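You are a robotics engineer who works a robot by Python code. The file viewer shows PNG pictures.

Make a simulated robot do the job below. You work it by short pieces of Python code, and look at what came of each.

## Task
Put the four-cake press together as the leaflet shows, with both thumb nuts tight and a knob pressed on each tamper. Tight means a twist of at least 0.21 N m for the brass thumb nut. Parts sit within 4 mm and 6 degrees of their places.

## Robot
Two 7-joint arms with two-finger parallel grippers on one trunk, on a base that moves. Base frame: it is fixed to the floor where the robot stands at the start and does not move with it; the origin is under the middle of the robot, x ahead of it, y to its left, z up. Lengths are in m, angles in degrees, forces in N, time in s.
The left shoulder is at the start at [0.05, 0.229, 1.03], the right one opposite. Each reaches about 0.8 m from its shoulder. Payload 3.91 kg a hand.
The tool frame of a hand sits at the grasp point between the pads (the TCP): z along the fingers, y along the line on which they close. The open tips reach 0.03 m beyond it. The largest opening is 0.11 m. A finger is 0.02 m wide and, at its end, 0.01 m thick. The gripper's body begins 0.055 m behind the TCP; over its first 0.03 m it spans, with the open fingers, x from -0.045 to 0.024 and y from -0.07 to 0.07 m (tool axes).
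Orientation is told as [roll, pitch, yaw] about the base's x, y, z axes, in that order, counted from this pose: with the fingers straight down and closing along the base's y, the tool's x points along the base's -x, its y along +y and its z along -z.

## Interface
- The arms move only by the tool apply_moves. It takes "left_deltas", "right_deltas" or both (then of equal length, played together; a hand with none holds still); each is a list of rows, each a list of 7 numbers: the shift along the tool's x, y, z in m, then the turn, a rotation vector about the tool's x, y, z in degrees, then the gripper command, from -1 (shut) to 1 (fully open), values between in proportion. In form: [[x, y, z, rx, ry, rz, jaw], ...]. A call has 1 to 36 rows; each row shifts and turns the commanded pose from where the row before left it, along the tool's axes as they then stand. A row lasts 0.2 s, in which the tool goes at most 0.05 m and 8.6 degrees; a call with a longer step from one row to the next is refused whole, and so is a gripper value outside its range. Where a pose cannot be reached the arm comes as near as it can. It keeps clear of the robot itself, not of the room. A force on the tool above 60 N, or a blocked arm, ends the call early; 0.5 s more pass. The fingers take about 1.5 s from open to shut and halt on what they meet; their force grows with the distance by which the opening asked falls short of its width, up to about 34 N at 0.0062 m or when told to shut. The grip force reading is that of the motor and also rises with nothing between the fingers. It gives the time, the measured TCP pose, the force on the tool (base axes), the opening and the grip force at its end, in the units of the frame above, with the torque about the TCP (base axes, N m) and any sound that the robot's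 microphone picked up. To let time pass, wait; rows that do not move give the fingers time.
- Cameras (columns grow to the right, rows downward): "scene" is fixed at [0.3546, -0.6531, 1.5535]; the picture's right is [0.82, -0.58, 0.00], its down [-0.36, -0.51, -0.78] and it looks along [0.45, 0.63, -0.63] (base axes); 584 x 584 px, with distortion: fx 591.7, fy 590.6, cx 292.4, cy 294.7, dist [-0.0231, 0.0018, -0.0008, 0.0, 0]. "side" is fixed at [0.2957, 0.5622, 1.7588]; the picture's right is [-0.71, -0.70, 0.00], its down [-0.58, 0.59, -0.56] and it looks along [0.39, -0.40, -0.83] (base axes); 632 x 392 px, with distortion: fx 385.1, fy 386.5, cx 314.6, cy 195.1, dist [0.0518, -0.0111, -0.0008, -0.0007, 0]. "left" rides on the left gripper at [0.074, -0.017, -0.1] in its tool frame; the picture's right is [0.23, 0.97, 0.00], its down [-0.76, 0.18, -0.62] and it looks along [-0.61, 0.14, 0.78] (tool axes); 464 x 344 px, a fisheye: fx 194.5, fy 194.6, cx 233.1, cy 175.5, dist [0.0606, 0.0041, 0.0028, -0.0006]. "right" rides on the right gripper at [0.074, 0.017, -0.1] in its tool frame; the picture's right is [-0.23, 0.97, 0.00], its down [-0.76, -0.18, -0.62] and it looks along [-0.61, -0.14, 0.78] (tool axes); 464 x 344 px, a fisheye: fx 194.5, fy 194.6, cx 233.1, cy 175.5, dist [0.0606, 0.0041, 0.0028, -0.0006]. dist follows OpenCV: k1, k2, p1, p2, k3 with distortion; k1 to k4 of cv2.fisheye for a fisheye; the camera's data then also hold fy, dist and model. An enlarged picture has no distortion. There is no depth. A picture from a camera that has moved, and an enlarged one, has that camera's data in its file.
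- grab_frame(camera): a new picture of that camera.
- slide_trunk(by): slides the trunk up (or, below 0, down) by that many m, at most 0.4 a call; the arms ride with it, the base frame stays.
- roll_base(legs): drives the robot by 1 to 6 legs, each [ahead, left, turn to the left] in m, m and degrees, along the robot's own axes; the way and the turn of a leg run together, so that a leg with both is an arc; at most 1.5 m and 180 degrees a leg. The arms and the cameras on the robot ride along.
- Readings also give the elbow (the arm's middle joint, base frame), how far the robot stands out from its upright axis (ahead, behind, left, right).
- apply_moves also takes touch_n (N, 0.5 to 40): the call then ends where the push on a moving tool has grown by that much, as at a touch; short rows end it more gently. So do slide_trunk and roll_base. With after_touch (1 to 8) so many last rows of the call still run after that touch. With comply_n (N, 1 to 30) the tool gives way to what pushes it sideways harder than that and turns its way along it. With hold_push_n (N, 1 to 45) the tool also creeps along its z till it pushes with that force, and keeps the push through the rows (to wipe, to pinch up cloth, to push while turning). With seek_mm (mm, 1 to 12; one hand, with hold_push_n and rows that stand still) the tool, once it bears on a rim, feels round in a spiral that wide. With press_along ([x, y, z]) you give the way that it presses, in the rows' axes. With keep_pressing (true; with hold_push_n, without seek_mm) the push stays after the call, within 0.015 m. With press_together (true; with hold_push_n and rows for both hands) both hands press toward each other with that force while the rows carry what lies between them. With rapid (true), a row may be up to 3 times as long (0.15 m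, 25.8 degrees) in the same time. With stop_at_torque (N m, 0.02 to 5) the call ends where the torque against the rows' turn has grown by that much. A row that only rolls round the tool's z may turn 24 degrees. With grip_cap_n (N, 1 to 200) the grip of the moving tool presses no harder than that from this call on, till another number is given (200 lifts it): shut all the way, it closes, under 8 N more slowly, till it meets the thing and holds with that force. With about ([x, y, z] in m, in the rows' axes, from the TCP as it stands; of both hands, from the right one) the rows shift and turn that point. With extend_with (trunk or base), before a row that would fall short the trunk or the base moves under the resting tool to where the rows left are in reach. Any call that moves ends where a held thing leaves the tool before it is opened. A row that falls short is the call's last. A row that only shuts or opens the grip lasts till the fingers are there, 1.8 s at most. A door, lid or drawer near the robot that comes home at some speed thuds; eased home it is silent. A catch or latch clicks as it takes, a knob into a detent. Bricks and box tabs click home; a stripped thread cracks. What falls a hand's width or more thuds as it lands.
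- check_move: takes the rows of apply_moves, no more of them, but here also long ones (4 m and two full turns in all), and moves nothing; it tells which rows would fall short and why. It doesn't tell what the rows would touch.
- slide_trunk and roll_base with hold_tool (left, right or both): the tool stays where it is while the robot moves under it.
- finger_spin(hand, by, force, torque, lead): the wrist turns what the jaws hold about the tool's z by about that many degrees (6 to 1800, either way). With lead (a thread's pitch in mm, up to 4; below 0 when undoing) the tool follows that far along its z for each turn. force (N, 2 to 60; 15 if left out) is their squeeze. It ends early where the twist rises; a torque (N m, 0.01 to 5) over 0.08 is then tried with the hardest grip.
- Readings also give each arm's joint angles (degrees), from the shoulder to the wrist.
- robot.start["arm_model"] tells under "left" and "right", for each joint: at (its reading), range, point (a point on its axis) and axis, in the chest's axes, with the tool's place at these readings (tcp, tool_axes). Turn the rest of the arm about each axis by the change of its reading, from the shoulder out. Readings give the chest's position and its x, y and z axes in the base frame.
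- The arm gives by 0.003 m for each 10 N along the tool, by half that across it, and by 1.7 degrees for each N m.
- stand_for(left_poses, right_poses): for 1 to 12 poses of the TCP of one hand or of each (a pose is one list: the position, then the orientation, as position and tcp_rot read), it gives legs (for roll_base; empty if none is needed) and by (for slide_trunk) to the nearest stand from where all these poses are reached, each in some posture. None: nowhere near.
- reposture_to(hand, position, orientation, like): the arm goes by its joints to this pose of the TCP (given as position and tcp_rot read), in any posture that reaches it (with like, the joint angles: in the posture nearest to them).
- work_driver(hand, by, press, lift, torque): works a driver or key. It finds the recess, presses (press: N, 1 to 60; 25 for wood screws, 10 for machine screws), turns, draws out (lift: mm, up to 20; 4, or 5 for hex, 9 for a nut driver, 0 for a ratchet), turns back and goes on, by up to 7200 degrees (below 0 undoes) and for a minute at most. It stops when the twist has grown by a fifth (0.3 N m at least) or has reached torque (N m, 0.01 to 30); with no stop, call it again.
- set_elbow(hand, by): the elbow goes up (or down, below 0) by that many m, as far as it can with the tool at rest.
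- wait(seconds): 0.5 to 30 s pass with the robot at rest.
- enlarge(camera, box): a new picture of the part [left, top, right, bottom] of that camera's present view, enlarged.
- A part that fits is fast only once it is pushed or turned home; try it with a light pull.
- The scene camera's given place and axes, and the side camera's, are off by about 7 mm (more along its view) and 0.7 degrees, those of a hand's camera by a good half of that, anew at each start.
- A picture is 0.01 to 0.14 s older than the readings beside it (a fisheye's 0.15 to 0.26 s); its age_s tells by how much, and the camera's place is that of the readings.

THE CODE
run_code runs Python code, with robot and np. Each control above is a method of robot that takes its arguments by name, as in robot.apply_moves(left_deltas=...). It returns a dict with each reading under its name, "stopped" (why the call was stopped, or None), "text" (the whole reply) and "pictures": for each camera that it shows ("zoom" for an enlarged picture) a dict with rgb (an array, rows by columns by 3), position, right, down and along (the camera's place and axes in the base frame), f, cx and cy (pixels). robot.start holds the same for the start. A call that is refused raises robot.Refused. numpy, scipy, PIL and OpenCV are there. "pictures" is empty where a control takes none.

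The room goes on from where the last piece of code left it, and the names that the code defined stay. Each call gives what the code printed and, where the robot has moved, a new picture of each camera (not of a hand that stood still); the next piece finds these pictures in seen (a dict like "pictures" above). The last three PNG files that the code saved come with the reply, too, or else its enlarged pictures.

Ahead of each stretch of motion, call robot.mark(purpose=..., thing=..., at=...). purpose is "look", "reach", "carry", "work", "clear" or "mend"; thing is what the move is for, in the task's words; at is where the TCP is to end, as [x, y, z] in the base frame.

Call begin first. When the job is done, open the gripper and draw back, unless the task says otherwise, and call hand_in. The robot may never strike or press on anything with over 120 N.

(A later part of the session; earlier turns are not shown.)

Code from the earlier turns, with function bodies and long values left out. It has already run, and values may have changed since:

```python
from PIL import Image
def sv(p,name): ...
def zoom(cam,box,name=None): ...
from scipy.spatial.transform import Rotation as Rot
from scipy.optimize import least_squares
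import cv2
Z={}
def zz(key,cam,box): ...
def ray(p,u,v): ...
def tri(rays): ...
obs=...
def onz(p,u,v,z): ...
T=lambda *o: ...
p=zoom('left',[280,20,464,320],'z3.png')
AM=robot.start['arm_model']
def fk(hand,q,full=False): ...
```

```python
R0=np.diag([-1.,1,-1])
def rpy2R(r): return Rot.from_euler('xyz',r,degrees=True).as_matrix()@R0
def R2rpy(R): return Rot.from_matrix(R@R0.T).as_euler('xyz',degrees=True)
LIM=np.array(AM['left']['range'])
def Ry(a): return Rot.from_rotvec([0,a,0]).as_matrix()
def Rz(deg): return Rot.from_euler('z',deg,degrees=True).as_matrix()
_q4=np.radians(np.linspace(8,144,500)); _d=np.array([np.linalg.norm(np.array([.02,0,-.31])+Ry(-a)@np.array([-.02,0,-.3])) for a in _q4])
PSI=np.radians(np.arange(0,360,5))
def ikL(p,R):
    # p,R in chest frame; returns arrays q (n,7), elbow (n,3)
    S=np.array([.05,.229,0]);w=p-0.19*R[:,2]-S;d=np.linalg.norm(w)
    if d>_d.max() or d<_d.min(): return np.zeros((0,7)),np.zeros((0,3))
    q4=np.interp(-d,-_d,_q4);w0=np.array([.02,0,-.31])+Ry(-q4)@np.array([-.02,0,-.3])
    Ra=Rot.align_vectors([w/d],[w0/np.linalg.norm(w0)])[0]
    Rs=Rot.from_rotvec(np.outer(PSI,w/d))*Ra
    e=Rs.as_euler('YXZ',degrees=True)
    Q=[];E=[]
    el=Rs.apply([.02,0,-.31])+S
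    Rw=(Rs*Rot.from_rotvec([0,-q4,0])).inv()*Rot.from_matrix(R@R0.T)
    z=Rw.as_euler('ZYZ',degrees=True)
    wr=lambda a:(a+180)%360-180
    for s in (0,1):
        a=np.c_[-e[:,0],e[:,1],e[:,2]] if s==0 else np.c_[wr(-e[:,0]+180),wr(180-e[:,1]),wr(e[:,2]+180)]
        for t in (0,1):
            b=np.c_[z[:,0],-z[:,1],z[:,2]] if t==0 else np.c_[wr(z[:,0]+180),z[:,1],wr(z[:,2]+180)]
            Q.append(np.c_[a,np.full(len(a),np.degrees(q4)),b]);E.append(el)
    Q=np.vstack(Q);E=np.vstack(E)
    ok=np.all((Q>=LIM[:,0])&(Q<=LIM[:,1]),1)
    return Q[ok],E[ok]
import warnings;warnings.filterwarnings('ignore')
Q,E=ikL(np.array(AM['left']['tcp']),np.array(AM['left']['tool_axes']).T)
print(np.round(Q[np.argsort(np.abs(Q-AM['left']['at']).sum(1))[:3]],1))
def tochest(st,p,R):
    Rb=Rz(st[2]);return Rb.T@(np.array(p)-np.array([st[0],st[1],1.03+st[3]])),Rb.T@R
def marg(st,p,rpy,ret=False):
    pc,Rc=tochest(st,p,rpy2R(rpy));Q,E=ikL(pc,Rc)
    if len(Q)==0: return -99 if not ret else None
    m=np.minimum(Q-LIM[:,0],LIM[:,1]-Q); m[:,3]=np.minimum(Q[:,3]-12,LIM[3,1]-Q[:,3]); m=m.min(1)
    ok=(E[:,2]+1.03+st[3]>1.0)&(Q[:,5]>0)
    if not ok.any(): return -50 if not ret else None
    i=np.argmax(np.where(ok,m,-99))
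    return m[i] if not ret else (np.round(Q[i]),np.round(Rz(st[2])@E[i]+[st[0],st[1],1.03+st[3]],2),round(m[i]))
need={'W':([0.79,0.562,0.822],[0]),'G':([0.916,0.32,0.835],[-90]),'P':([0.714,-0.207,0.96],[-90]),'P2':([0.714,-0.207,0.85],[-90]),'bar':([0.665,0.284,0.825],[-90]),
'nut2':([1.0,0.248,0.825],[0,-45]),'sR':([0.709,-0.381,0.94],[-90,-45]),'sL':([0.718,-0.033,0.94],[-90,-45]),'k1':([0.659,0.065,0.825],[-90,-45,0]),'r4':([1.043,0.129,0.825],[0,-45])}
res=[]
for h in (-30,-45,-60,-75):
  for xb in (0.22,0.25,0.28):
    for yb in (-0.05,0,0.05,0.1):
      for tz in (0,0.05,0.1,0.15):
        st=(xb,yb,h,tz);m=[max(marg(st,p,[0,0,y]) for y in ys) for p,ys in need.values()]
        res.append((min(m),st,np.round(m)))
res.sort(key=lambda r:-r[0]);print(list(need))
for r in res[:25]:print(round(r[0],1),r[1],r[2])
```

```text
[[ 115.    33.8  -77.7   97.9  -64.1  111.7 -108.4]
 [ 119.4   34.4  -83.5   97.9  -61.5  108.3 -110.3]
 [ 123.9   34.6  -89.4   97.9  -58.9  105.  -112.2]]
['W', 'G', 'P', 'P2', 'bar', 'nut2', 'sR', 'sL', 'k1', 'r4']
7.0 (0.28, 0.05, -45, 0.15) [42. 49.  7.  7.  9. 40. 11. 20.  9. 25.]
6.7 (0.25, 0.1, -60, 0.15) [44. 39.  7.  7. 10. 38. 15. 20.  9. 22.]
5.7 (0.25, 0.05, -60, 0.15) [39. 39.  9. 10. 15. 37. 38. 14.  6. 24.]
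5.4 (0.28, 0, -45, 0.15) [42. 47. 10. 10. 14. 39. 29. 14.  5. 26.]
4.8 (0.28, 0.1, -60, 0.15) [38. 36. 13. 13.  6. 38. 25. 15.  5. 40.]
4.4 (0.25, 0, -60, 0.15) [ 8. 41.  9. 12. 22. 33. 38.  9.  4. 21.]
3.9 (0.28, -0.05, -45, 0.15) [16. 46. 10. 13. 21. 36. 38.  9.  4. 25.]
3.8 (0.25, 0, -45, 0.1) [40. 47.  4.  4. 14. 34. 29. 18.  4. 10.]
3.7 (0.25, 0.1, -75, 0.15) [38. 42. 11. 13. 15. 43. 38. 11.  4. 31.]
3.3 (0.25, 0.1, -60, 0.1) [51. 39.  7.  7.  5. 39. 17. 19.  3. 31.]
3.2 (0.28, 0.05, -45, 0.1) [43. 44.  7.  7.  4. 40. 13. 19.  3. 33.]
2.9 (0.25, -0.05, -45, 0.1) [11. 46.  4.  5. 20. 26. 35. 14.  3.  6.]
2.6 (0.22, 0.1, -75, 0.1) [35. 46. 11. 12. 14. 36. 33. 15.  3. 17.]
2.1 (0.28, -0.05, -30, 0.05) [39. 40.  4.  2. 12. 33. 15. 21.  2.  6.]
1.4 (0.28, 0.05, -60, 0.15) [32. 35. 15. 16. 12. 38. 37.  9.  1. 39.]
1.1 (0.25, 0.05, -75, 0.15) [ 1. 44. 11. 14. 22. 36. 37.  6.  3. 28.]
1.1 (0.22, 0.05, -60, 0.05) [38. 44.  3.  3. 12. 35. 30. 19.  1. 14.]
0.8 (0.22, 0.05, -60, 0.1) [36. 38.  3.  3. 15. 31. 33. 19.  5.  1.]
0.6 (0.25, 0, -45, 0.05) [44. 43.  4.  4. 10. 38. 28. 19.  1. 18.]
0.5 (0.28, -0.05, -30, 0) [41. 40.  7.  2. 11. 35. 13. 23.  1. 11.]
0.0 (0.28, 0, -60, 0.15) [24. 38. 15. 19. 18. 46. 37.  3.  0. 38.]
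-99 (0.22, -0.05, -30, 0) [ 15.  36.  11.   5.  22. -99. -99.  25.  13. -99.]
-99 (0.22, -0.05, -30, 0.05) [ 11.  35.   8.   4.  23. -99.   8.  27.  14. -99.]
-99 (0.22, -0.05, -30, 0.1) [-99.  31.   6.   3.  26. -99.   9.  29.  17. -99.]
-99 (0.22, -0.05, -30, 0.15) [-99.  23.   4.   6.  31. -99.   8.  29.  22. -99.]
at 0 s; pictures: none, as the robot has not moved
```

```python
for st in [(0.26,0.0,-55,0.15),(0.26,0.0,-55,0.2),(0.29,0.0,-45,0.2)]:
    print(st)
    for k,(p,ys) in need.items():
        for y in ([-90,90] if ys==[-90] else ys): print(' ',k,y,marg(st,p,[0,0,y],True))
for P in ([1.0,0.248,0.825,0,0,0],[1.0,0.248,0.825,0,0,-45],[1.03,0.248,0.825,0,0,-45],[1.02,0.1,0.825,0,0,-45]):
    print(robot.stand_for(left_poses=[P])['text'])
print(robot.stand_for(left_poses=[[1.0,0.248,0.825,0,0,-45],[0.79,0.562,0.822,0,0,0],[0.714,-0.207,0.9,0,0,-90],[0.709,-0.381,0.94,0,0,-90],[0.659,0.065,0.825,0,0,-45]])['text'])
```

```text
(0.26, 0.0, -55, 0.15)
  W 0 (array([ -33.,   81., -116.,   37.,   69.,   66.,  105.]), array([0.7 , 0.3 , 1.13]), 25)
  G -90 (array([ 20., 106., -89.,  71., -34.,  40.,  83.]), array([0.71, 0.28, 1.24]), 41)
  G 90 (array([ 20., 106., -89.,  71., -34.,  40., -97.]), array([0.71, 0.28, 1.24]), 41)
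  P -90 (array([  94.,   57., -101.,  110.,  -90.,   82., -162.]), array([0.79, 0.08, 1.19]), 10)
  P 90 (array([ 101.,   56., -110.,  110.,  -87.,   78.,   18.]), array([0.79, 0.08, 1.21]), 34)
  P2 -90 (array([ 100.,   48., -130.,  104.,  -92.,   57., -160.]), array([0.78, 0.04, 1.2 ]), 12)
  P2 90 (array([  77.,   54., -100.,  104., -103.,   73.,   18.]), array([0.78, 0.07, 1.13]), 40)
  bar -90 (array([149.,  62.,  99., 125., 109.,  25., -52.]), array([0.75, 0.2 , 1.29]), 19)
  bar 90 (array([149.,  62.,  99., 125., 109.,  25., 128.]), array([0.75, 0.2 , 1.29]), 19)
  nut2 0 (array([ 68.,  44., 112.,  49.,  98.,  75., 137.]), array([0.77, 0.07, 1.1 ]), 35)
  nut2 -45 (array([ 65.,  44., 110.,  49., 102.,  77.,  93.]), array([0.77, 0.07, 1.09]), 37)
  sR -90 (array([  88.,   25.,  -96.,   68.,  -89.,   83., -171.]), array([ 0.73, -0.08,  1.17]), 1)
  sR -45 (array([  94.,   23., -107.,   68.,  -81.,   77., -127.]), array([ 0.73, -0.09,  1.19]), 38)
  sL -90 (array([130., -14., 140., 134.,  80.,  39.,  48.]), array([ 0.56, -0.15,  1.36]), 7)
  sL -45 (array([ -14.,   70.,   12.,  134., -106.,  101., -132.]), array([0.71, 0.26, 1.08]), 10)
  k1 -90 (array([ -48.,   37.,   25.,  140., -137.,   95.,  159.]), array([0.54, 0.34, 1.01]), 4)
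  k1 -45 (array([ -48.,   37.,   25.,  140., -137.,   95., -156.]), array([0.54, 0.34, 1.01]), 4)
  k1 0 (array([ -48.,   37.,   25.,  140., -137.,   95., -111.]), array([0.54, 0.34, 1.01]), 4)
  r4 0 (array([ 73.,  39., 113.,  37.,  89.,  72., 157.]), array([0.77, 0.03, 1.11]), 15)
  r4 -45 (array([  28.,   58.,    5.,   37., -134.,   87.,  145.]), array([0.75, 0.17, 1.05]), 25)
(0.26, 0.0, -55, 0.2)
  W 0 (array([-55.,  70., -56.,  21.,  27.,  59., 118.]), array([0.65, 0.33, 1.15]), 9)
  G -90 (array([ 15.,  98., -88.,  65., -29.,  37.,  79.]), array([0.73, 0.27, 1.25]), 49)
  G 90 (array([  15.,   98.,  -88.,   65.,  -29.,   37., -101.]), array([0.73, 0.27, 1.25]), 49)
  P -90 (array([ 100.,   54., -117.,  108.,  -91.,   70., -161.]), array([0.79, 0.07, 1.25]), 11)
  P 90 (array([  86.,   56., -100.,  108.,  -96.,   78.,   18.]), array([0.79, 0.08, 1.21]), 36)
  P2 -90 (array([  95.,   43., -134.,   99.,  -93.,   49., -159.]), array([0.78, 0.01, 1.24]), 13)
  P2 90 (array([  70.,   52.,  -99.,   99., -107.,   68.,   17.]), array([0.78, 0.06, 1.16]), 45)
  bar -90 (array([134.,  69., 114., 119., 119.,  26., -57.]), array([0.76, 0.2 , 1.29]), 25)
  bar 90 (array([134.,  69., 114., 119., 119.,  26., 123.]), array([0.76, 0.2 , 1.29]), 25)
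  nut2 0 (array([ 58.,  46., 118.,  39., 102.,  71., 142.]), array([0.76, 0.09, 1.11]), 27)
  nut2 -45 (array([  -2.,   60.,   24.,   39., -125.,   80.,  136.]), array([0.71, 0.24, 1.08]), 27)
  sR -90 (array([ 47., -17.,  11.,  65., 159., 110., 142.]), array([ 0.54, -0.15,  1.04]), 5)
  sR -45 (array([  88.,   22., -107.,   65.,  -84.,   73., -128.]), array([ 0.73, -0.09,  1.22]), 40)
  sL -90 (array([ -35.,  135.,  -12.,  131.,  -90.,   27., -163.]), array([0.74, 0.1 , 1.4 ]), 9)
  sL -45 (array([ -16.,   64.,    6.,  131., -116.,   98., -136.]), array([0.7 , 0.26, 1.1 ]), 13)
  k1 -90 (array([ -41.,   21.,   22.,  132., -150.,   96.,  144.]), array([0.47, 0.3 , 1.  ]), 12)
  k1 -45 (array([ -46.,   34.,   18.,  132., -144.,   88., -160.]), array([0.52, 0.33, 1.04]), 12)
  k1 0 (array([ -41.,   21.,   22.,  132., -150.,   96., -126.]), array([0.47, 0.3 , 1.  ]), 12)
  r4 0 (array([ 61.,  44., 117.,  21.,  92.,  69., 165.]), array([0.77, 0.08, 1.12]), 7)
  r4 -45 (array([  37.,   56.,   -9.,   21., -129.,   76.,  140.]), array([0.76, 0.14, 1.1 ]), 9)
(0.29, 0.0, -45, 0.2)
  W 0 (array([ -36.,   43.,   77.,   48., -135.,   85.,  143.]), array([0.56, 0.37, 1.05]), 29)
  G -90 (array([ 28.,  95., -80.,  73., -64.,  43., 102.]), array([0.71, 0.35, 1.24]), 52)
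  G 90 (array([ 28.,  95., -80.,  73., -64.,  43., -78.]), array([0.71, 0.35, 1.24]), 52)
  P -90 (array([  95.,   37., -112.,  103.,  -90.,   71., -160.]), array([0.79, 0.07, 1.25]), 12)
  P 90 (array([  91.,   39., -106.,  103.,  -93.,   75.,   20.]), array([0.79, 0.07, 1.23]), 40)
  P2 -90 (array([  94.,   26., -133.,   94.,  -88.,   49., -159.]), array([0.78, 0.01, 1.24]), 13)
  P2 90 (array([  72.,   36., -100.,   94., -107.,   71.,   17.]), array([0.78, 0.07, 1.14]), 44)
  bar -90 (array([ 54.,   5., 127., 124., 137.,  88.,  -7.]), array([ 0.69, -0.01,  1.04]), 20)
  bar 90 (array([  54.,  115., -127.,  124., -133.,   27.,  -14.]), array([0.62, 0.4 , 1.29]), 20)
  nut2 0 (array([ 67.,  30., 112.,  50., 100.,  70., 139.]), array([0.77, 0.08, 1.12]), 33)
  nut2 -45 (array([ 64.,  29., 108.,  50., 104.,  72.,  95.]), array([0.77, 0.08, 1.11]), 38)
  sR -90 (array([  55.,   -9.,  -31.,   53., -159.,  105.,  166.]), array([ 0.63, -0.1 ,  1.07]), 5)
  sR -45 (array([  79.,    5.,  -90.,   53.,  -99.,   83., -131.]), array([ 0.71, -0.08,  1.17]), 28)
  sL -90 (array([ -50.,  132.,   17.,  129.,  -94.,   43., -159.]), array([0.77, 0.16, 1.35]), 13)
  sL -45 (array([  20.,   61.,  -32.,  129., -117.,  100., -130.]), array([0.73, 0.26, 1.09]), 15)
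  k1 -90 (array([ -32.,   35.,    2.,  133., -150.,   95.,  156.]), array([0.53, 0.34, 1.  ]), 11)
  k1 -45 (array([ -32.,   35.,    2.,  133., -150.,   95., -159.]), array([0.53, 0.34, 1.  ]), 11)
  k1 0 (array([ -32.,   35.,    2.,  133., -150.,   95., -114.]), array([0.53, 0.34, 1.  ]), 11)
  r4 0 (array([ 70.,  27., 113.,  33.,  90.,  68., 162.]), array([0.77, 0.06, 1.13]), 10)
  r4 -45 (array([  39.,   46.,   -8.,   33., -140.,   82.,  146.]), array([0.75, 0.17, 1.07]), 21)
legs: [[0.225, 0.15, 0.0], [0.0, 0.0, -60.0]]
by: 0.0
legs: [[0.225, 0.15, 0.0], [0.0, 0.0, -60.0]]
by: 0.0
legs: [[0.225, 0.3, 0.0], [0.0, 0.0, -90.0]]
by: 0.0
legs: [[0.225, 0.0, 0.0], [0.0, 0.0, -60.0]]
by: 0.0
legs: None
by: None
at 0 s; pictures: scene, side
```

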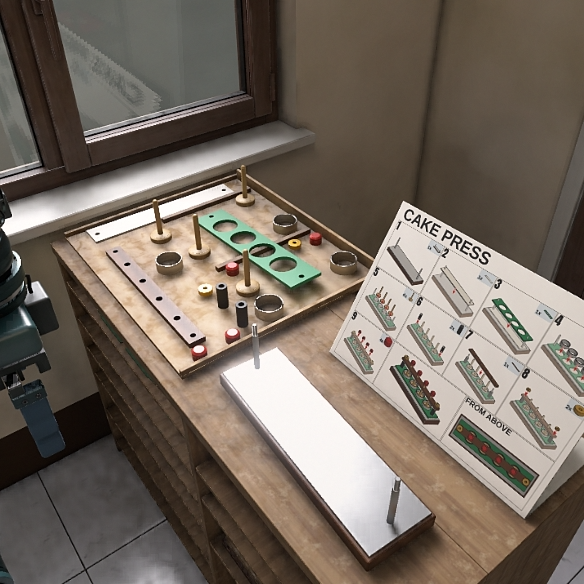

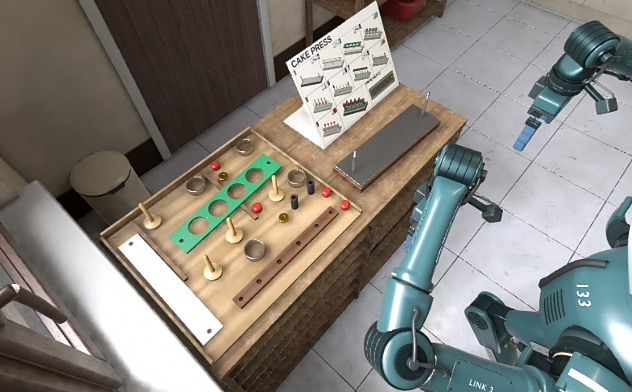

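```python
for x in (0.86,0.89,0.92,0.95):
    print(x,robot.stand_for(left_poses=[[x,0.229,0.85,0,0,0]],right_poses=[[x,-0.229,0.85,0,0,0]])['text'])
need={'W':([0.79,0.562,0.822],[0,180]),'G':([0.916,0.32,0.835],[90]),'P':([0.714,-0.207,0.96],[90]),'P2':([0.714,-0.207,0.85],[90]),'bar':([0.665,0.284,0.825],[90]),
'nut2':([1.0,0.248,0.825],[90,45]),'sR':([0.709,-0.381,0.94],[90,45]),'sL':([0.718,-0.033,0.94],[90,45]),'sL2':([0.718,-0.033,0.99],[90,45]),'k1':([0.659,0.065,0.825],[90]),'k1u':([0.68,0.03,0.97],[90]),'r4':([1.043,0.129,0.825],[90])}
def marg(st,p,rpy,ret=False):
    pc,Rc=tochest(st,p,rpy2R(rpy) if len(np.shape(rpy))==1 else rpy);Q,E=ikL(pc,Rc)
    if len(Q)==0: return -99 if not ret else None
    m=np.minimum(Q-LIM[:,0],LIM[:,1]-Q); m[:,3]=np.minimum(Q[:,3]-12,LIM[3,1]-Q[:,3]); m=m.min(1)
    ok=(E[:,2]+1.03+st[3]>1.0)&(Q[:,5]>0)&(Q[:,2]<-20)&(Q[:,4]<30)
    if not ok.any(): return -50 if not ret else None
    i=np.argmax(np.where(ok,m,-99))
    return m[i] if not ret else (np.round(Q[i]),np.round(Rz(st[2])@E[i]+[st[0],st[1],1.03+st[3]],2),round(m[i]))
res=[]
for h in (-35,-45,-55,-65):
  for xb in (0.23,0.25,0.27):
    for yb in (-0.05,0,0.05,0.1):
      for tz in (0.05,0.1,0.15,0.2):
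        st=(xb,yb,h,tz);m=[max(marg(st,p,[0,0,y]) for y in ys) for p,ys in need.values()]
        res.append((min(m),st,np.round(m)))
res.sort(key=lambda r:-r[0]);print(list(need))
for r in res[:25]:print(round(r[0],1),r[1],r[2])
```

```text
0.86 legs: None
by: None
0.89 legs: None
by: None
0.92 legs: None
by: None
0.95 legs: None
by: None
['W', 'G', 'P', 'P2', 'bar', 'nut2', 'sR', 'sL', 'sL2', 'k1', 'k1u', 'r4']
5.4 (0.23, 0.05, -55, 0.1) [21. 39. 33. 41. 12. 35. 30. 20. 21.  5.  7.  8.]
4.7 (0.27, 0.05, -45, 0.1) [36. 46. 35. 39.  5. 43.  8. 21. 22.  5.  7. 27.]
3.8 (0.25, 0.1, -65, 0.2) [ 8. 45. 39. 47. 12. 37. 27. 19. 17. 14.  4. 13.]
3.7 (0.27, 0, -35, 0.05) [34. 36. 35. 38.  8. 38.  7. 24. 26.  4. 11. 12.]
3.7 (0.27, 0.05, -45, 0.15) [43. 50. 38. 43. 11. 42.  4. 22. 21. 10.  7. 17.]
3.3 (0.23, 0, -55, 0.1) [22. 39. 33. 39. 17. 28. 34. 15. 16.  3.  3.  6.]
3.0 (0.25, 0.05, -55, 0.15) [16. 42. 35. 43. 14. 38. 34. 17. 16.  8.  3. 18.]
2.5 (0.25, -0.05, -45, 0.1) [11. 46. 35. 38. 18. 26. 35. 14. 14.  3.  3.  6.]
2.0 (0.25, 0.05, -55, 0.1) [20. 36. 35. 40.  9. 44. 34. 16. 17.  2.  3. 27.]
1.6 (0.23, 0.05, -55, 0.05) [24. 35. 30. 37.  5. 31. 29. 21. 15.  2.  9. 17.]
1.4 (0.23, 0.05, -65, 0.1) [13. 33. 31. 38. 14. 37. 33. 14. 14.  1.  2. 21.]
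1.4 (0.27, 0.05, -55, 0.2) [13. 47. 39. 44. 16. 39. 34. 17. 14. 12.  1. 20.]
1.4 (0.23, 0.05, -65, 0.15) [12. 41. 35. 43. 20. 30. 38. 14. 14.  7.  1.  8.]
1.0 (0.27, 0, -45, 0.1) [42. 43. 36. 41. 10. 44. 29. 15. 16.  1.  2. 28.]
0.9 (0.27, 0.05, -45, 0.05) [29. 42. 33. 39.  2. 35.  4. 22. 24.  1.  9. 32.]
0.8 (0.27, -0.05, -35, 0.05) [35. 46. 35. 39. 13. 33. 23. 18. 21.  1.  7. 13.]
0.6 (0.25, 0, -45, 0.05) [38. 43. 32. 38.  8. 38. 28. 19. 22.  1.  8. 18.]
0.5 (0.27, 0.1, -65, 0.2) [ 6. 43. 38. 48.  6. 46. 32. 16. 13. 11.  0. 29.]
-50 (0.25, 0, -45, 0.1) [ 40.  47.  34.  40.  14.  34.  29.  18.  19.   4. -50.  10.]
-50 (0.27, 0, -45, 0.15) [ 36.  48.  37.  41.  16.  37.  29.  16.  15.   7. -50.  19.]
-50 (0.23, 0.1, -65, 0.05) [ 14.  25.  29.  36.   4.  45.  26. -50.   8.   0.   8.  27.]
-50 (0.23, 0.1, -65, 0.1) [ 12.  32.  32.  40.   9.  42.  27. -50. -50.   4.   6.  21.]
-50 (0.23, 0.1, -65, 0.15) [ 11.  39.  35.  45.  14.  36.  26.  20. -50.  10.   5.   8.]
-50 (0.25, 0.1, -65, 0.1) [ 11.  29.  33.  39.   6.  45.  32. -50.  16.   1.   2.  34.]
-50 (0.25, 0.1, -65, 0.15) [ 10.  37.  35.  44.  11.  45.  31.  17. -50.   7.   2.  27.]
at 0 s; pictures: scene, side
```

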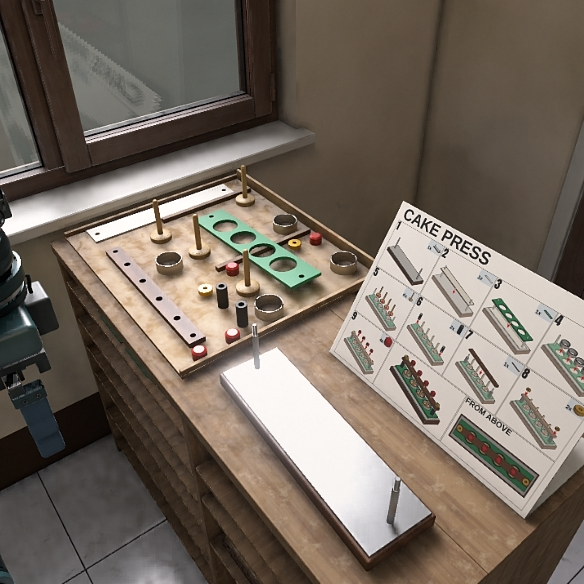

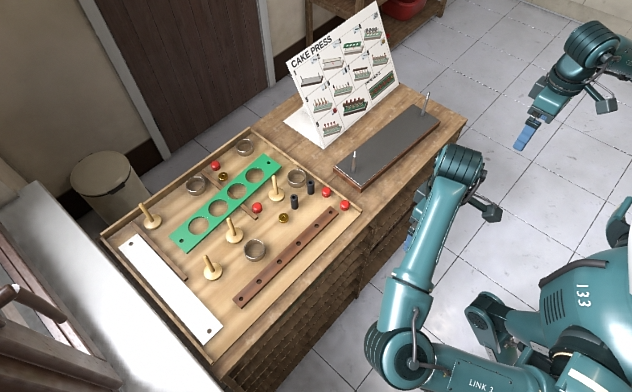

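```python
from scipy import ndimage as ndi
from PIL import ImageDraw
CAL={c:np.zeros(6) for c in ('scene','side','left','right')}
RAW={c:robot.start['pictures'][c] for c in CAL}
def nomR(p):
    M=np.c_[p['right'],p['down'],p['along']];u,s,vt=np.linalg.svd(M);return u@vt
def campose(p,cal=None):
    c=CAL[p['cam']] if cal is None else cal
    R=p.get('Rn');
    if R is None: R=p['Rn']=nomR(p)
    return np.array(p['position'])+R@c[:3],R@Rot.from_rotvec(c[3:]).as_matrix()
def proj(p,X,cal=None):
    o,R=campose(p,cal);x=(np.atleast_2d(X)-o)@R
    return np.squeeze(np.c_[x[:,0]/x[:,2]*p['f']+p['cx'],x[:,1]/x[:,2]*p['f']+p['cy']])
def ray(p,u,v):
    o,R=campose(p);d=R@np.array([(u-p['cx'])/p['f'],(v-p['cy'])/p['f'],1]);return o,d/np.linalg.norm(d)
for k in Z: Z[k].setdefault('cam',{'l':'left','r':'right'}.get(k[0]))
def grab(cam):
    p=robot.grab_frame(camera=cam)['pictures'][cam];p['cam']=cam;RAW[cam]=p;return p
def rawuv(cam,X):
    p=RAW[cam];p['cam']=cam;o,R=campose(p);x=(np.array(X)-o)@R;K=robot.start['pictures'][cam];D=K['dist']
    if cam in('left','right'):
        r=np.hypot(x[0],x[1]);th=np.arctan2(r,x[2]);td=th*(1+D[0]*th**2+D[1]*th**4+D[2]*th**6+D[3]*th**8);a=x[:2]/r*td
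    else:
        a=x[:2]/x[2];r2=a@a;a=a*(1+D[0]*r2+D[1]*r2*r2)
    return np.array([a[0]*K['f']+K['cx'],a[1]*K['fy']+K['cy']])
def look(cam,X,mag=6,name=None):
    H,W=RAW[cam]['rgb'].shape[:2];u,v=rawuv(cam,X)
    w,h=(W/mag,H/mag) if cam in('scene','side') else (W/mag,W/mag)
    if not(-5<u<W+5 and -5<v<H+5): return None
    w=min(w,W);h=min(h,H)
    l=np.clip(u-w/2,0,W-w);t=np.clip(v-h/2,0,H-h)
    p=zoom(cam,[int(round(l)),int(round(t)),int(round(l+w)),int(round(t+h))],name);p['cam']=cam;return p
def circ(C,r,n=(0,0,1),N=72):
    n=np.array(n,float);n/=np.linalg.norm(n);a=np.cross(n,[1,0,0] if abs(n[0])<.9 else [0,1,0]);a/=np.linalg.norm(a);b=np.cross(n,a)
    t=np.arange(N)*2*np.pi/N;return np.array(C)+r*(np.outer(np.cos(t),a)+np.outer(np.sin(t),b))
def fitc(p,C,r,n=(0,0,1),win=12,sc=(0.85,1.15),c0=None,cap=25):
    img=p['rgb'].astype(float);c=proj(p,C);e=proj(p,circ(C,r,n))-c
    if c0 is not None: c=np.array(c0,float)
    tg=np.roll(e,-1,0)-np.roll(e,1,0);nr=np.c_[tg[:,1],-tg[:,0]];nr/=np.linalg.norm(nr,axis=1)[:,None]
    gx=np.dstack([ndi.gaussian_filter(img[...,k],0.9,order=(0,1)) for k in range(3)]);gy=np.dstack([ndi.gaussian_filter(img[...,k],0.9,order=(1,0)) for k in range(3)])
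    def G(P,order=1):
        s=0
        for k in range(3):
            a=ndi.map_coordinates(gx[...,k],[P[...,1],P[...,0]],order=order);b=ndi.map_coordinates(gy[...,k],[P[...,1],P[...,0]],order=order)
            s=s+(a*nr[:,0]+b*nr[:,1])**2
        return np.sqrt(s/3)
    g=np.arange(-win,win+.1,1.0);D=np.stack(np.meshgrid(g,g),-1).reshape(-1,1,2);best=(-1,)
    for s in np.linspace(sc[0],sc[1],max(1,int((sc[1]-sc[0])*np.abs(e).max())+2)):
        v=np.sqrt(np.minimum(G(c+D+e*s),cap)).mean(1);i=v.argmax()
        if v[i]>best[0]:best=(v[i],D[i,0],s)
    x=np.r_[best[1],best[2]];o=np.arange(-2,2.01,.2)
    for it in range(2):
        P=c+x[:2]+e*x[2];pr=G(P[None]+o[:,None,None]*nr[None],1);w=pr.max(0);pw=np.maximum(pr-0.6*w,0);off=(pw*o[:,None]).sum(0)/(pw.sum(0)+1e-9)
        Q=P+off[:,None]*nr;w=np.sqrt(np.minimum(w,cap)/cap)*(np.abs(off)<1.7)
        f=lambda y:np.r_[w*((c+y[:2]+e*y[2]-Q)*nr).sum(1),(1e3 if sc[0]==sc[1] else 0)*(y[2]-sc[0])]
        x=least_squares(f,x,loss='soft_l1',f_scale=0.3).x
    return dict(p=p,uv=c+x[:2],s=x[2],r=r*x[2],el=c+x[:2]+e*x[2],q=best[0])
def montage(fits,name,S=160,cols=6):
    rows=(len(fits)+cols-1)//cols;M=Image.new('RGB',(S*min(cols,len(fits)),S*rows))
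    for i,(k,f) in enumerate(fits):
        h=max(np.abs(f['el']-f['uv']).max()*1.5,22);u,v=f['uv']
        im=Image.fromarray(f['p']['rgb']).transform((S,S),Image.EXTENT,(u+.5-h,v+.5-h,u+.5+h,v+.5+h),Image.BICUBIC);d=ImageDraw.Draw(im)
        for a in (f['el'][::3]-f['uv'])/h*S/2+S/2: d.rectangle([a[0]-1,a[1]-1,a[0],a[1]],fill=(255,0,255))
        d.point([S/2,S/2],fill=(0,255,255));d.text((2,2),k,fill=(0,255,255));M.paste(im,(S*(i%cols),S*(i//cols)))
    M.save(name)
PT={k:tri([ray(Z[a],u,v) for a,u,v in o])[0] for k,o in obs.items()}
PT['r3']=np.array([0.738,0.3451,0.814]);PT['r4']=np.array([1.0432,0.1286,0.814])
RAD={'w_near':.0057,'w_far':.0057,'g_L':.0057,'g_R':.0057,'bar_L':.0057,'bar_R':.0057,'nut1':.0037,'nut2':.0037,'sp1':.0055,'sp2':.0055,'k1':.009,'k2':.009,'k3':.009,'k4':.009,'studL':.003,'studR':.003,'r1':.026,'r2':.026,'r3':.026,'r4':.026,'t1':.003,'t2':.003,'t3':.003,'t4':.003}
for i in range(1,5):
    PT[f'bar{i}']=PT['bar_L']+(PT['bar_R']-PT['bar_L'])*i/5;RAD[f'bar{i}']=.0065
    PT[f'g{i}']=PT['g_L']+(PT['g_R']-PT['g_L'])*i/5;RAD[f'g{i}']=.028
FIT={}
for cam in ('scene','side'):
    L=[]
    for k,r in RAD.items():
        p=look(cam,PT[k]);n=(0,0.06,1) if k[0]=='g' else (0,0,1)
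        c0=None
        if k in obs:
            a,u,v=[o for o in obs[k] if Z[o[0]]['cam']==cam][0];o,d=ray(Z[a],u,v);c0=proj(p,o+d)
        f=fitc(p,PT[k],r,n,win=3 if c0 is not None else 16,c0=c0);FIT[cam,k]=f;L.append((k,f))
    montage(L,cam+'_m.png',cols=7,S=140)
for k in RAD:
    x,e=tri([ray(FIT[c,k]['p'],*FIT[c,k]['uv']) for c in('scene','side')]);print(k,x,round(e[0]*2000,1),[round(FIT[c,k]['r']*2000,1) for c in('scene','side')])
```

```text
w_near [0.6551 0.559  0.7959] 0.3 [np.float64(11.5), np.float64(11.5)]
w_far [0.9994 0.5668 0.7962] 3.0 [np.float64(11.5), np.float64(11.5)]
g_L [0.9064 0.466  0.7994] 2.0 [np.float64(11.6), np.float64(11.6)]
g_R [0.9267 0.1233 0.8207] 2.3 [np.float64(11.8), np.float64(11.4)]
bar_L [0.6592 0.4563 0.8024] 0.5 [np.float64(11.1), np.float64(11.1)]
bar_R [0.6706 0.1122 0.8031] 0.5 [np.float64(11.3), np.float64(11.1)]
nut1 [0.756  0.2205 0.8058] 0.3 [np.float64(9.1), np.float64(8.4)]
nut2 [0.999  0.2492 0.8059] 2.9 [np.float64(9.1), np.float64(8.4)]
sp1 [0.766  0.1671 0.841 ] 0.4 [np.float64(11.9), np.float64(11.3)]
sp2 [0.7685 0.0971 0.8411] 0.4 [np.float64(12.0), np.float64(11.2)]
k1 [0.6585 0.0644 0.8127] 1.2 [np.float64(19.1), np.float64(21.2)]
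k2 [0.7302 0.0684 0.8125] 0.5 [np.float64(19.0), np.float64(21.2)]
k3 [0.8377 0.2499 0.8121] 0.4 [np.float64(19.1), np.float64(20.8)]
k4 [1.0502 0.2392 0.8125] 3.2 [np.float64(19.8), np.float64(20.2)]
studL [ 0.718  -0.0329  0.9103] 1.4 [np.float64(6.1), np.float64(4.8)]
studR [ 0.7085 -0.3815  0.9134] 0.6 [np.float64(6.1), np.float64(5.9)]
r1 [1.0268 0.3284 0.815 ] 4.4 [np.float64(52.9), np.float64(54.1)]
r2 [0.8299 0.0973 0.8148] 0.5 [np.float64(55.7), np.float64(54.3)]
r3 [0.7369 0.3464 0.8144] 0.4 [np.float64(53.0), np.float64(54.7)]
r4 [1.0417 0.127  0.8145] 4.5 [np.float64(54.8), np.float64(54.4)]
t1 [0.7703 0.4609 0.8931] 0.5 [np.float64(6.2), np.float64(6.6)]
t2 [0.8135 0.3548 0.8933] 0.8 [np.float64(6.0), np.float64(7.2)]
t3 [0.8315 0.1801 0.8932] 0.9 [np.float64(6.0), np.float64(7.4)]
t4 [1.015  0.4878 0.8929] 3.2 [np.float64(6.4), np.float64(7.0)]
bar1 [0.6611 0.3954 0.8026] 0.4 [np.float64(13.7), np.float64(13.8)]
g1 [0.9101 0.4054 0.8031] 2.1 [np.float64(58.6), np.float64(58.5)]
bar2 [0.6636 0.3214 0.8027] 0.4 [np.float64(13.8), np.float64(13.8)]
g2 [0.9143 0.3316 0.8078] 2.1 [np.float64(58.8), np.float64(58.3)]
bar3 [0.666  0.2474 0.8029] 0.4 [np.float64(13.8), np.float64(13.7)]
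g3 [0.9188 0.2579 0.8123] 2.0 [np.float64(59.0), np.float64(58.1)]
bar4 [0.6685 0.1734 0.803 ] 0.4 [np.float64(13.9), np.float64(13.7)]
g4 [0.9231 0.1842 0.8168] 2.2 [np.float64(59.3), np.float64(58.0)]
at 0 s; pictures: scene_m.png, side_m.png
```

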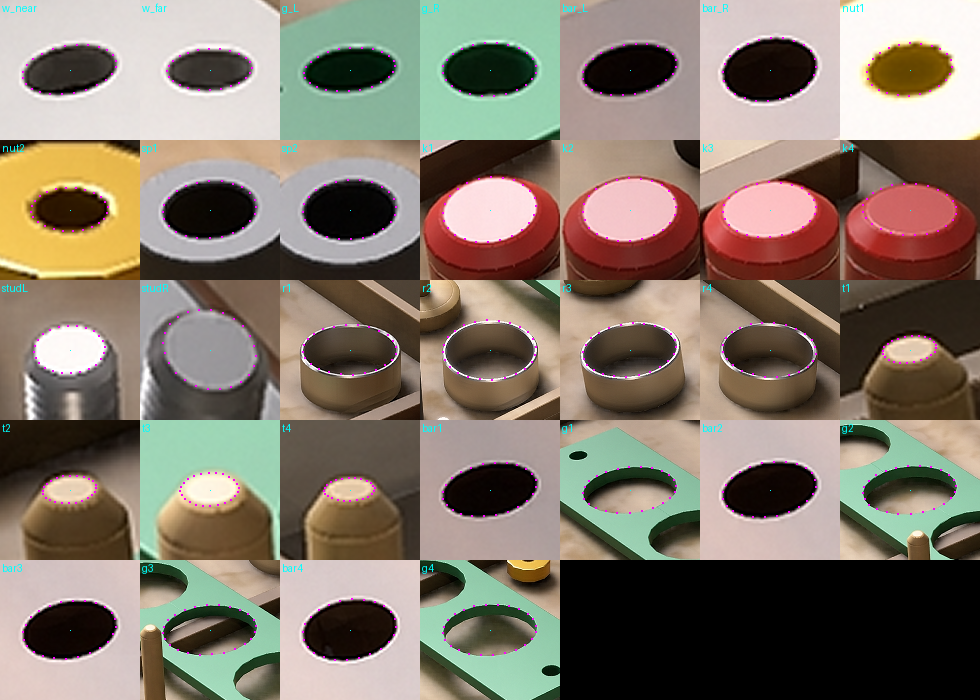

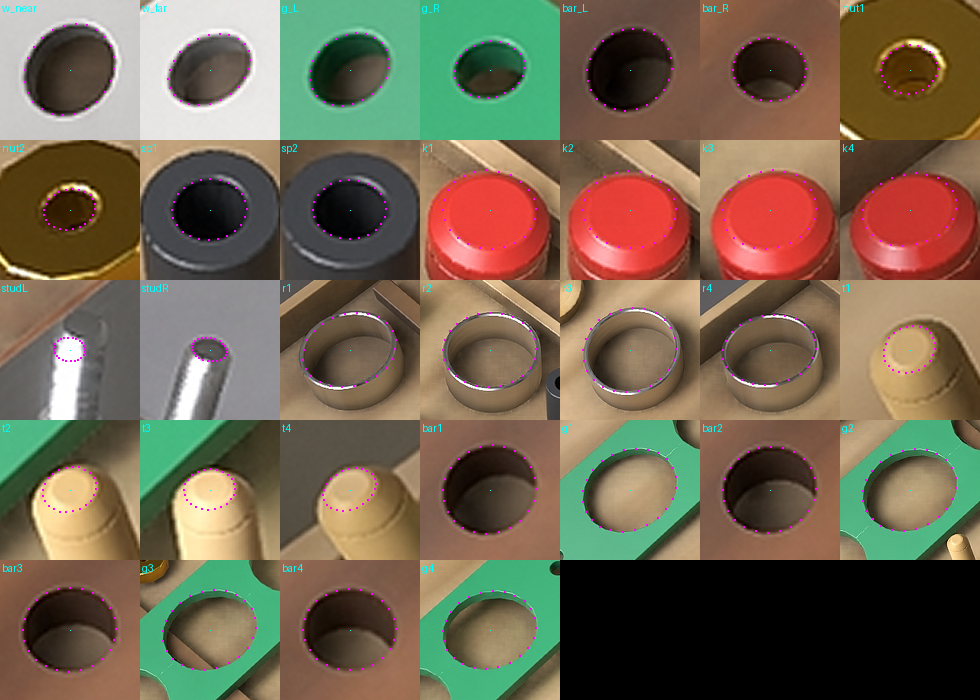

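```python
FIT['side','studL']['uv']=FIT['side','studL']['uv']+[0,-7.2]
for k in RAD:
    PT[k]=tri([ray(FIT[c,k]['p'],*FIT[c,k]['uv']) for c in('scene','side')])[0]; RAD[k]=FIT['scene',k]['r']
print(PT['studL'],np.linalg.norm(PT['studL']-PT['studR']),np.linalg.norm(PT['bar_L']-PT['bar_R']),np.linalg.norm(PT['w_near']-PT['w_far']),np.linalg.norm(PT['g_L']-PT['g_R']))
HF={}
for cam in ('left','right'):
    grab(cam);L=[]
    for k in ['bar_L','bar1','bar2','bar3','bar4','bar_R','k1','k2','nut1','sp1','sp2','w_near','w_far','studL','studR','g_L','g_R','t1','t2','t3']:
        p=look(cam,PT[k])
        if p is None: continue
        f=fitc(p,PT[k],RAD[k],win=22,sc=(1,1));HF[cam,k]=f;L.append((k,f))
    montage(L,cam+'_m.png',cols=7,S=140)
print(p['f'],p['cx'],p['cy'])
```

```text
[ 0.7184 -0.0343  0.9124] 0.34737397264246866 0.34429502300726605 0.3443375855063439 0.34392429498048627
634.3 -368.0 51.4
at 0 s; pictures: left_m.png, right_m.png
```

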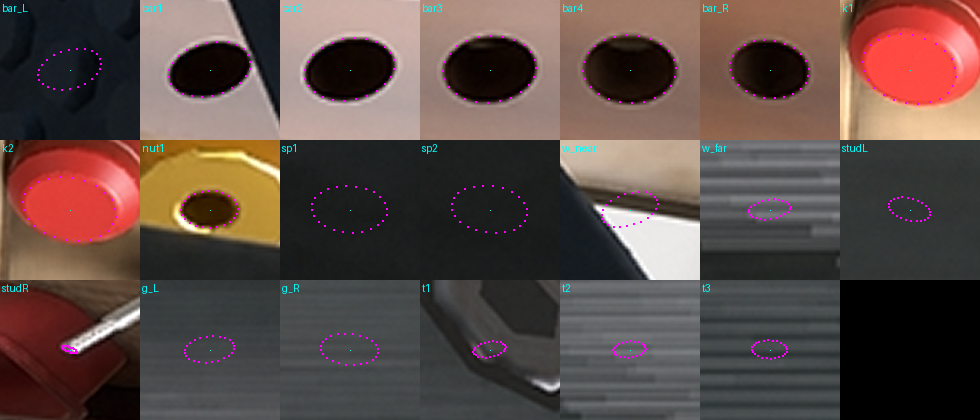

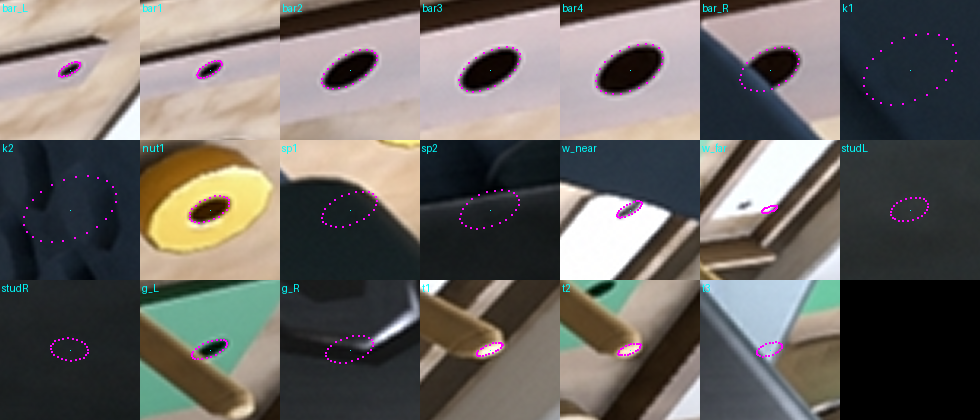

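```python
OBS=[]  # (picture, uv, key, sigma_px)
for (c,k),f in FIT.items():
    s=0.3
    if k[0] in 'rt' or (c=='side' and k[0] in 'kn'): s=1.5
    if (c,k)==('side','studL'): s=1.0
    OBS.append((f['p'],f['uv'],k,s))
for c,ks in (('left',['bar1','bar2','bar3','bar4','bar_R','k1','k2','nut1']),('right',['bar_L','bar1','bar2','bar3','bar4','nut1','g_L','t1','t2'])):
    for k in ks: f=HF[c,k];OBS.append((f['p'],f['uv'],k,0.5 if k.startswith('bar') else 1.0))
LOG=[]
def snap(r):
    d={'r':r}
    for h in('left','right'): d[h]=grab(h)
    grab('scene');grab('side');LOG.append(d);return d
S0=snap(robot.start)
S0['zs']=zoom('scene',[0,350,97,447],'z1.png');S0['zs']['cam']='scene'
S0['zd']=zoom('side',[490,95,595,160],'z2.png');S0['zd']['cam']='side'
S0['zl']=zoom('left',[110,110,190,190]);S0['zl']['cam']='left'
def show(r,h='left'):
    print('t',r['t'],'stop',r['stopped'],'pos',np.array(r[h+'_position']),'rot',r[h+'_tcp_rot'],'F',r[h+'_wrist_force'],'T',r[h+'_ft_torque'],'w',r[h+'_grip_width'],'gf',r[h+'_grasp_force'],'q',r[h+'_joint angles'],'el',r[h+'_elbow'],'chest',r['chest position'])
robot.mark(purpose='reach',thing='white strip',at=[0.574,-0.2,1.177])
r=robot.slide_trunk(by=0.10);show(r)
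S1=snap(r)
th=np.radians(-55);v=Rz(27.5)@np.array([0.24,0.05,0])/np.sinc(th/2/np.pi)
r=robot.roll_base(legs=[[float(v[0]),float(v[1]),-55.0]]);print(r['text'])
S2=snap(r)
```

```text
t 1.8 stop None pos [0.3964 0.1294 1.1758] rot [-0.1, 0.0, 0.1] F [-0.2, -1.1, 0.4] T [0.01, 0.0, -0.01] w 0.1097 gf 0.1 q [113.3, 33.4, -75.6, 97.9, -65.1, 113.0, -107.7] el [0.297, 0.3847, 1.2404] chest [-0.0003, 0.0002, 1.1289]
t: 4.7
left_position: [0.5736, -0.1958, 1.1778]
left_tcp_rot: [0.0, -0.1, -54.7]
left_wrist_force: [0.4, 0.2, 1.0]
left_ft_torque: [-0.03, -0.02, 0.0]
left_grip_width: 0.1097
left_grasp_force: 0.0
left_joint angles: [113.4, 33.4, -75.5, 97.8, -65.0, 113.1, -107.8]
left_elbow: [0.7224, 0.0294, 1.2435]
right_position: [0.2865, -0.3601, 1.2379]
right_tcp_rot: [0.0, -0.1, -54.8]
right_wrist_force: [0.3, -0.3, -0.4]
right_ft_torque: [-0.03, 0.01, -0.02]
right_grip_width: 0.1099
right_grasp_force: 0.1
right_joint angles: [131.6, 43.8, -87.7, 97.1, -53.7, 115.2, -117.7]
right_elbow: [0.0193, -0.3817, 1.2867]
trunk travel left (down, up): [-0.35, 0.153]
robot x, y, heading: [0.2422, 0.0514, -54.8]
stands out: [0.441, 0.295, 0.45, 0.492]
chest position: [0.239, 0.054, 1.129]
chest axes: [[0.5762, -0.8173, 0.0006], [0.8173, 0.5762, -0.0001], [-0.0003, 0.0005, 1.0]]
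at 5 s; pictures: scene, right, left, side, z1.png, z2.png
```

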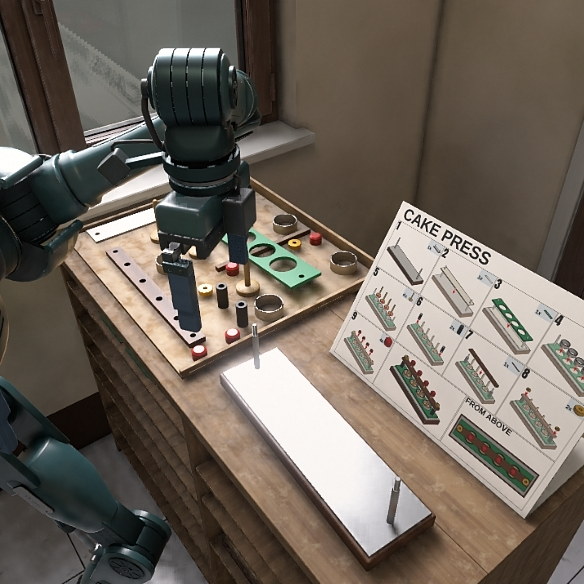

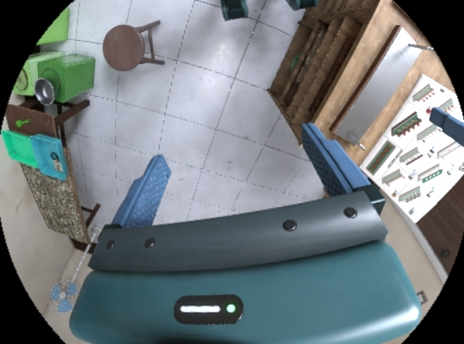

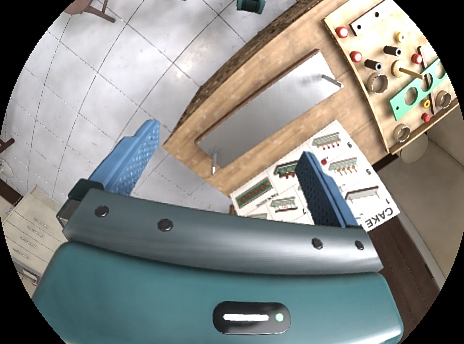

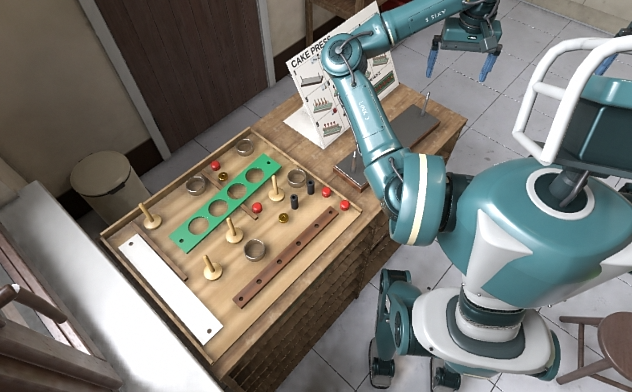

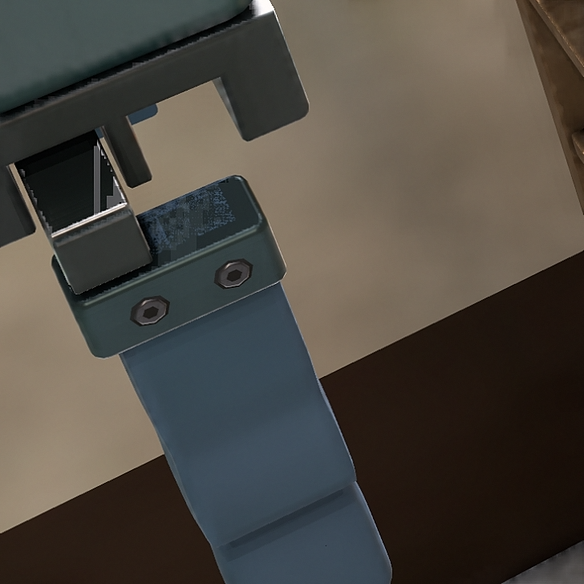

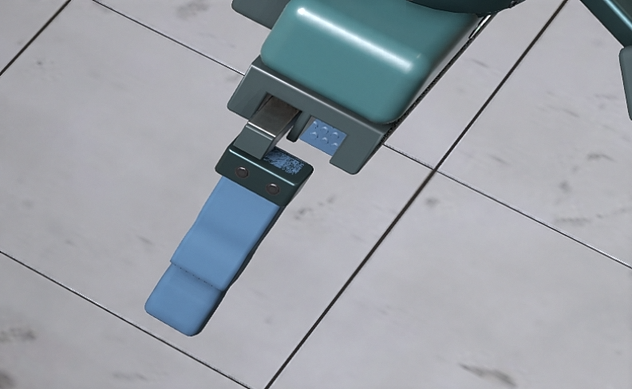

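```python
def rdpose(r,h='left'): return np.array(r[h+'_position'],float),rpy2R(r[h+'_tcp_rot'])
for h in('left','right'):
    for d in LOG:
        p,R=rdpose(d['r'],h);print(h,R.T@(d[h]['position']-p),np.degrees(Rot.from_matrix(R.T@nomR(d[h])).as_rotvec()))
def handfits(cam,keys,name,win=22):
    out={};L=[]
    for k in keys:
        p=look(cam,PT[k])
        if p is None: continue
        n=(0,0.06,1) if k[0]=='g' else (0,0,1)
        f=fitc(p,PT[k],RAD[k],n,win=win,sc=(1,1));out[k]=f;L.append((k,f))
    montage(L,name,cols=7,S=130);return out
hf=handfits('left',['studL','studR','bar_R','bar4','k1','k2','k3','k4','nut1','nut2','sp1','sp2','g_R','t3','r2','r4','g4','g3','t2','r1'],'z1.png')
p,R=rdpose(S2['r'])
S2['zs']=look('scene',p+R@[0,-0.06,-0.02],5,'z2.png');S2['zd']=look('side',p+R@[0,0,-0.02],5,'z3.png')
```

```text
left [ 0.0738 -0.0179 -0.0994] [-32.5281 -25.7096  73.8178]
left [ 0.0733 -0.0165 -0.0997] [-32.4572 -25.7183  73.7528]
left [ 0.0734 -0.0169 -0.0995] [-32.4759 -25.7777  73.7692]
right [ 0.0733  0.0181 -0.0999] [-27.473  -34.5123  98.7543]
right [ 0.0739  0.0172 -0.0991] [-27.4528 -34.4734  98.8407]
right [ 0.0723  0.0176 -0.0988] [-27.3467 -34.3872  98.8462]
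at 5 s; pictures: z1.png, z2.png, z3.png
```

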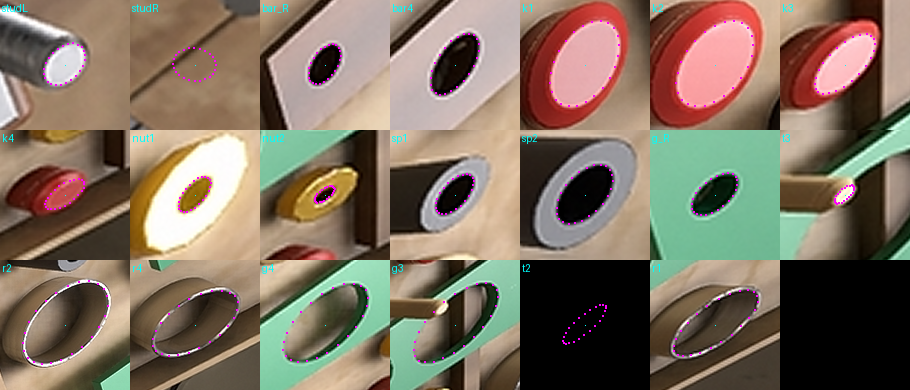

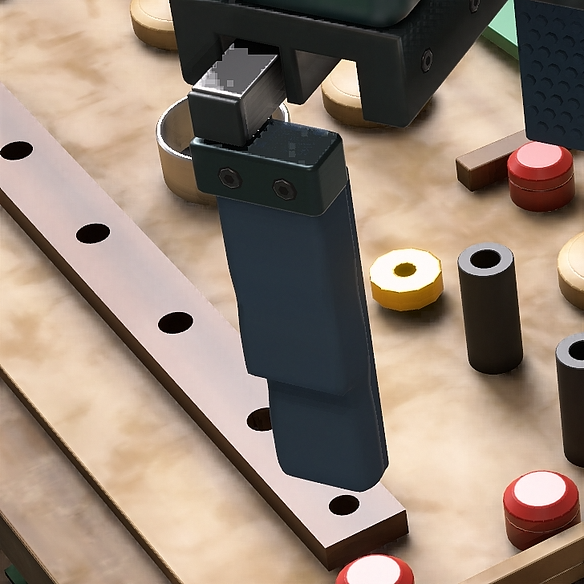

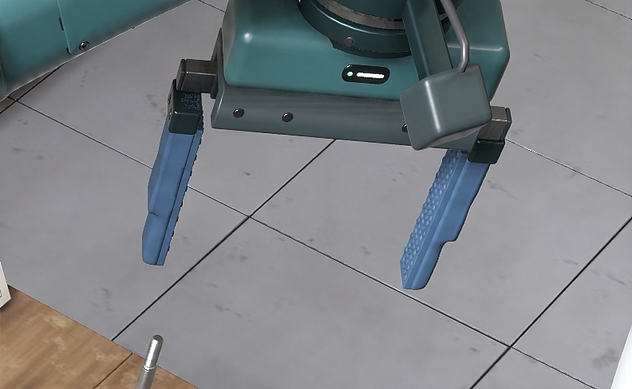

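```python
for k in ['studL','bar_R','bar4','k1','k2','k3','nut1','nut2','sp1','sp2','g_R','t3','r2','g4']:
    f=hf[k];OBS.append((f['p'],f['uv'],k,1.2 if k in('r2','g4','nut2','t3') else 0.5))
MIR=np.diag([1.,-1,1]);MC=np.diag([-1.,1,1])
def mount():
    ps=[];Rs=[]
    for d in LOG:
        for h in('left','right'):
            if h not in d or (h=='right' and len(ps)>6): continue
            p,R=rdpose(d['r'],h);t=R.T@(d[h]['position']-p);M=R.T@nomR(d[h])
            if h=='right': t=MIR@t;M=MIR@M@MC
            ps.append(t);Rs.append(M)
    t=np.mean(ps,0);M=Rot.from_matrix(np.array(Rs)).mean().as_matrix()
    return {'left':(t,M),'right':(MIR@t,MIR@M@MC)}
MT=mount();print(MT['left'])
def hpose(d,h='left'):
    t,M=MT[h];R=nomR(d[h])@M.T;return d[h]['position']-R@t,R
for d in LOG:
    p,R=hpose(d);print(p,R2rpy(R))
# hand-fixed screws
HOBS=[];L=[]
def addh(d,h,pic,uv,key,rad,n,s=0.6,win=3):
    p,R=hpose(d,h);o,dr=ray(pic,*uv);X=o+dr*np.linalg.norm(p+R@HP0[key]-o)
    f=fitc(pic,X,rad,R@np.array(n,float),win=win,sc=(0.8,1.2));L.append((key,f));HOBS.append((pic,f['uv'],key,s,d,h));return f
def hp(a):
    D={}
    for sx in(1,-1):
        for sy in(1,-1): D[f'f{sx:+d}{sy:+d}']=np.array([sx*a[0],sy*a[1],a[2]])
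    for i,y in enumerate([-a[4],-a[5],a[5],a[4]]): D[f'b{i}']=np.array([a[3],y,a[6]])
    return D
HA=np.array([0.0065,0.07,-0.04,0.024,0.055,0.033,-0.06]);HP0=hp(HA)
addh(S0,'left',S0['zs'],(151,312),'f+1-1',.003,(0,1,0));addh(S0,'left',S0['zs'],(234,274),'f-1-1',.003,(0,1,0))
addh(S0,'right',S0['zd'],(242,172),'f-1+1',.003,(0,1,0));addh(S0,'right',S0['zd'],(273,188),'f+1+1',.003,(0,1,0))
addh(S2,'left',S2['zs'],(230,178),'f+1-1',.003,(0,1,0));addh(S2,'left',S2['zs'],(284,190),'f-1-1',.003,(0,1,0))
addh(S2,'left',S2['zd'],(238,113),'b3',.0025,(1,0,0));addh(S2,'left',S2['zd'],(288,117),'b2',.0025,(1,0,0))
for key,(u,v) in zip(['b0','b1','b2','b3'],[(102,211),(166,225),(317,243),(359,245)]):
    pic=zoom('left',[u-38,v-38,u+39,v+39]);pic['cam']='left'
    K=robot.start['pictures']['left'];a=cv2.fisheye.undistortPoints(np.array([[[u,v]]],float),np.array([[K['f'],0,K['cx']],[0,K['fy'],K['cy']],[0,0,1]]),K['dist'])[0,0]
    addh(S2,'left',pic,a*pic['f']+[pic['cx'],pic['cy']],key,.0025,(1,0,0),s=3,win=10)
montage(L,'z1.png')
f=look('left',PT['studR'],6,'z2.png');print(proj(f,PT['studR']));S2['lR']=f
```

```text
(array([ 0.0733, -0.0174, -0.0994]), array([[ 0.2275, -0.762 , -0.6063],
       [ 0.9738,  0.1782,  0.1414],
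       [ 0.0003, -0.6225,  0.7826]]))
[0.396  0.1295 1.0772] [0.0023 0.0131 0.0626]
[0.3963 0.1303 1.176 ] [-0.0724  0.0379  0.1141]
[ 0.574  -0.1955  1.1779] [  0.0165  -0.1123 -54.7186]
[238.1946 230.3458]
at 5 s; pictures: z1.png, z2.png
```

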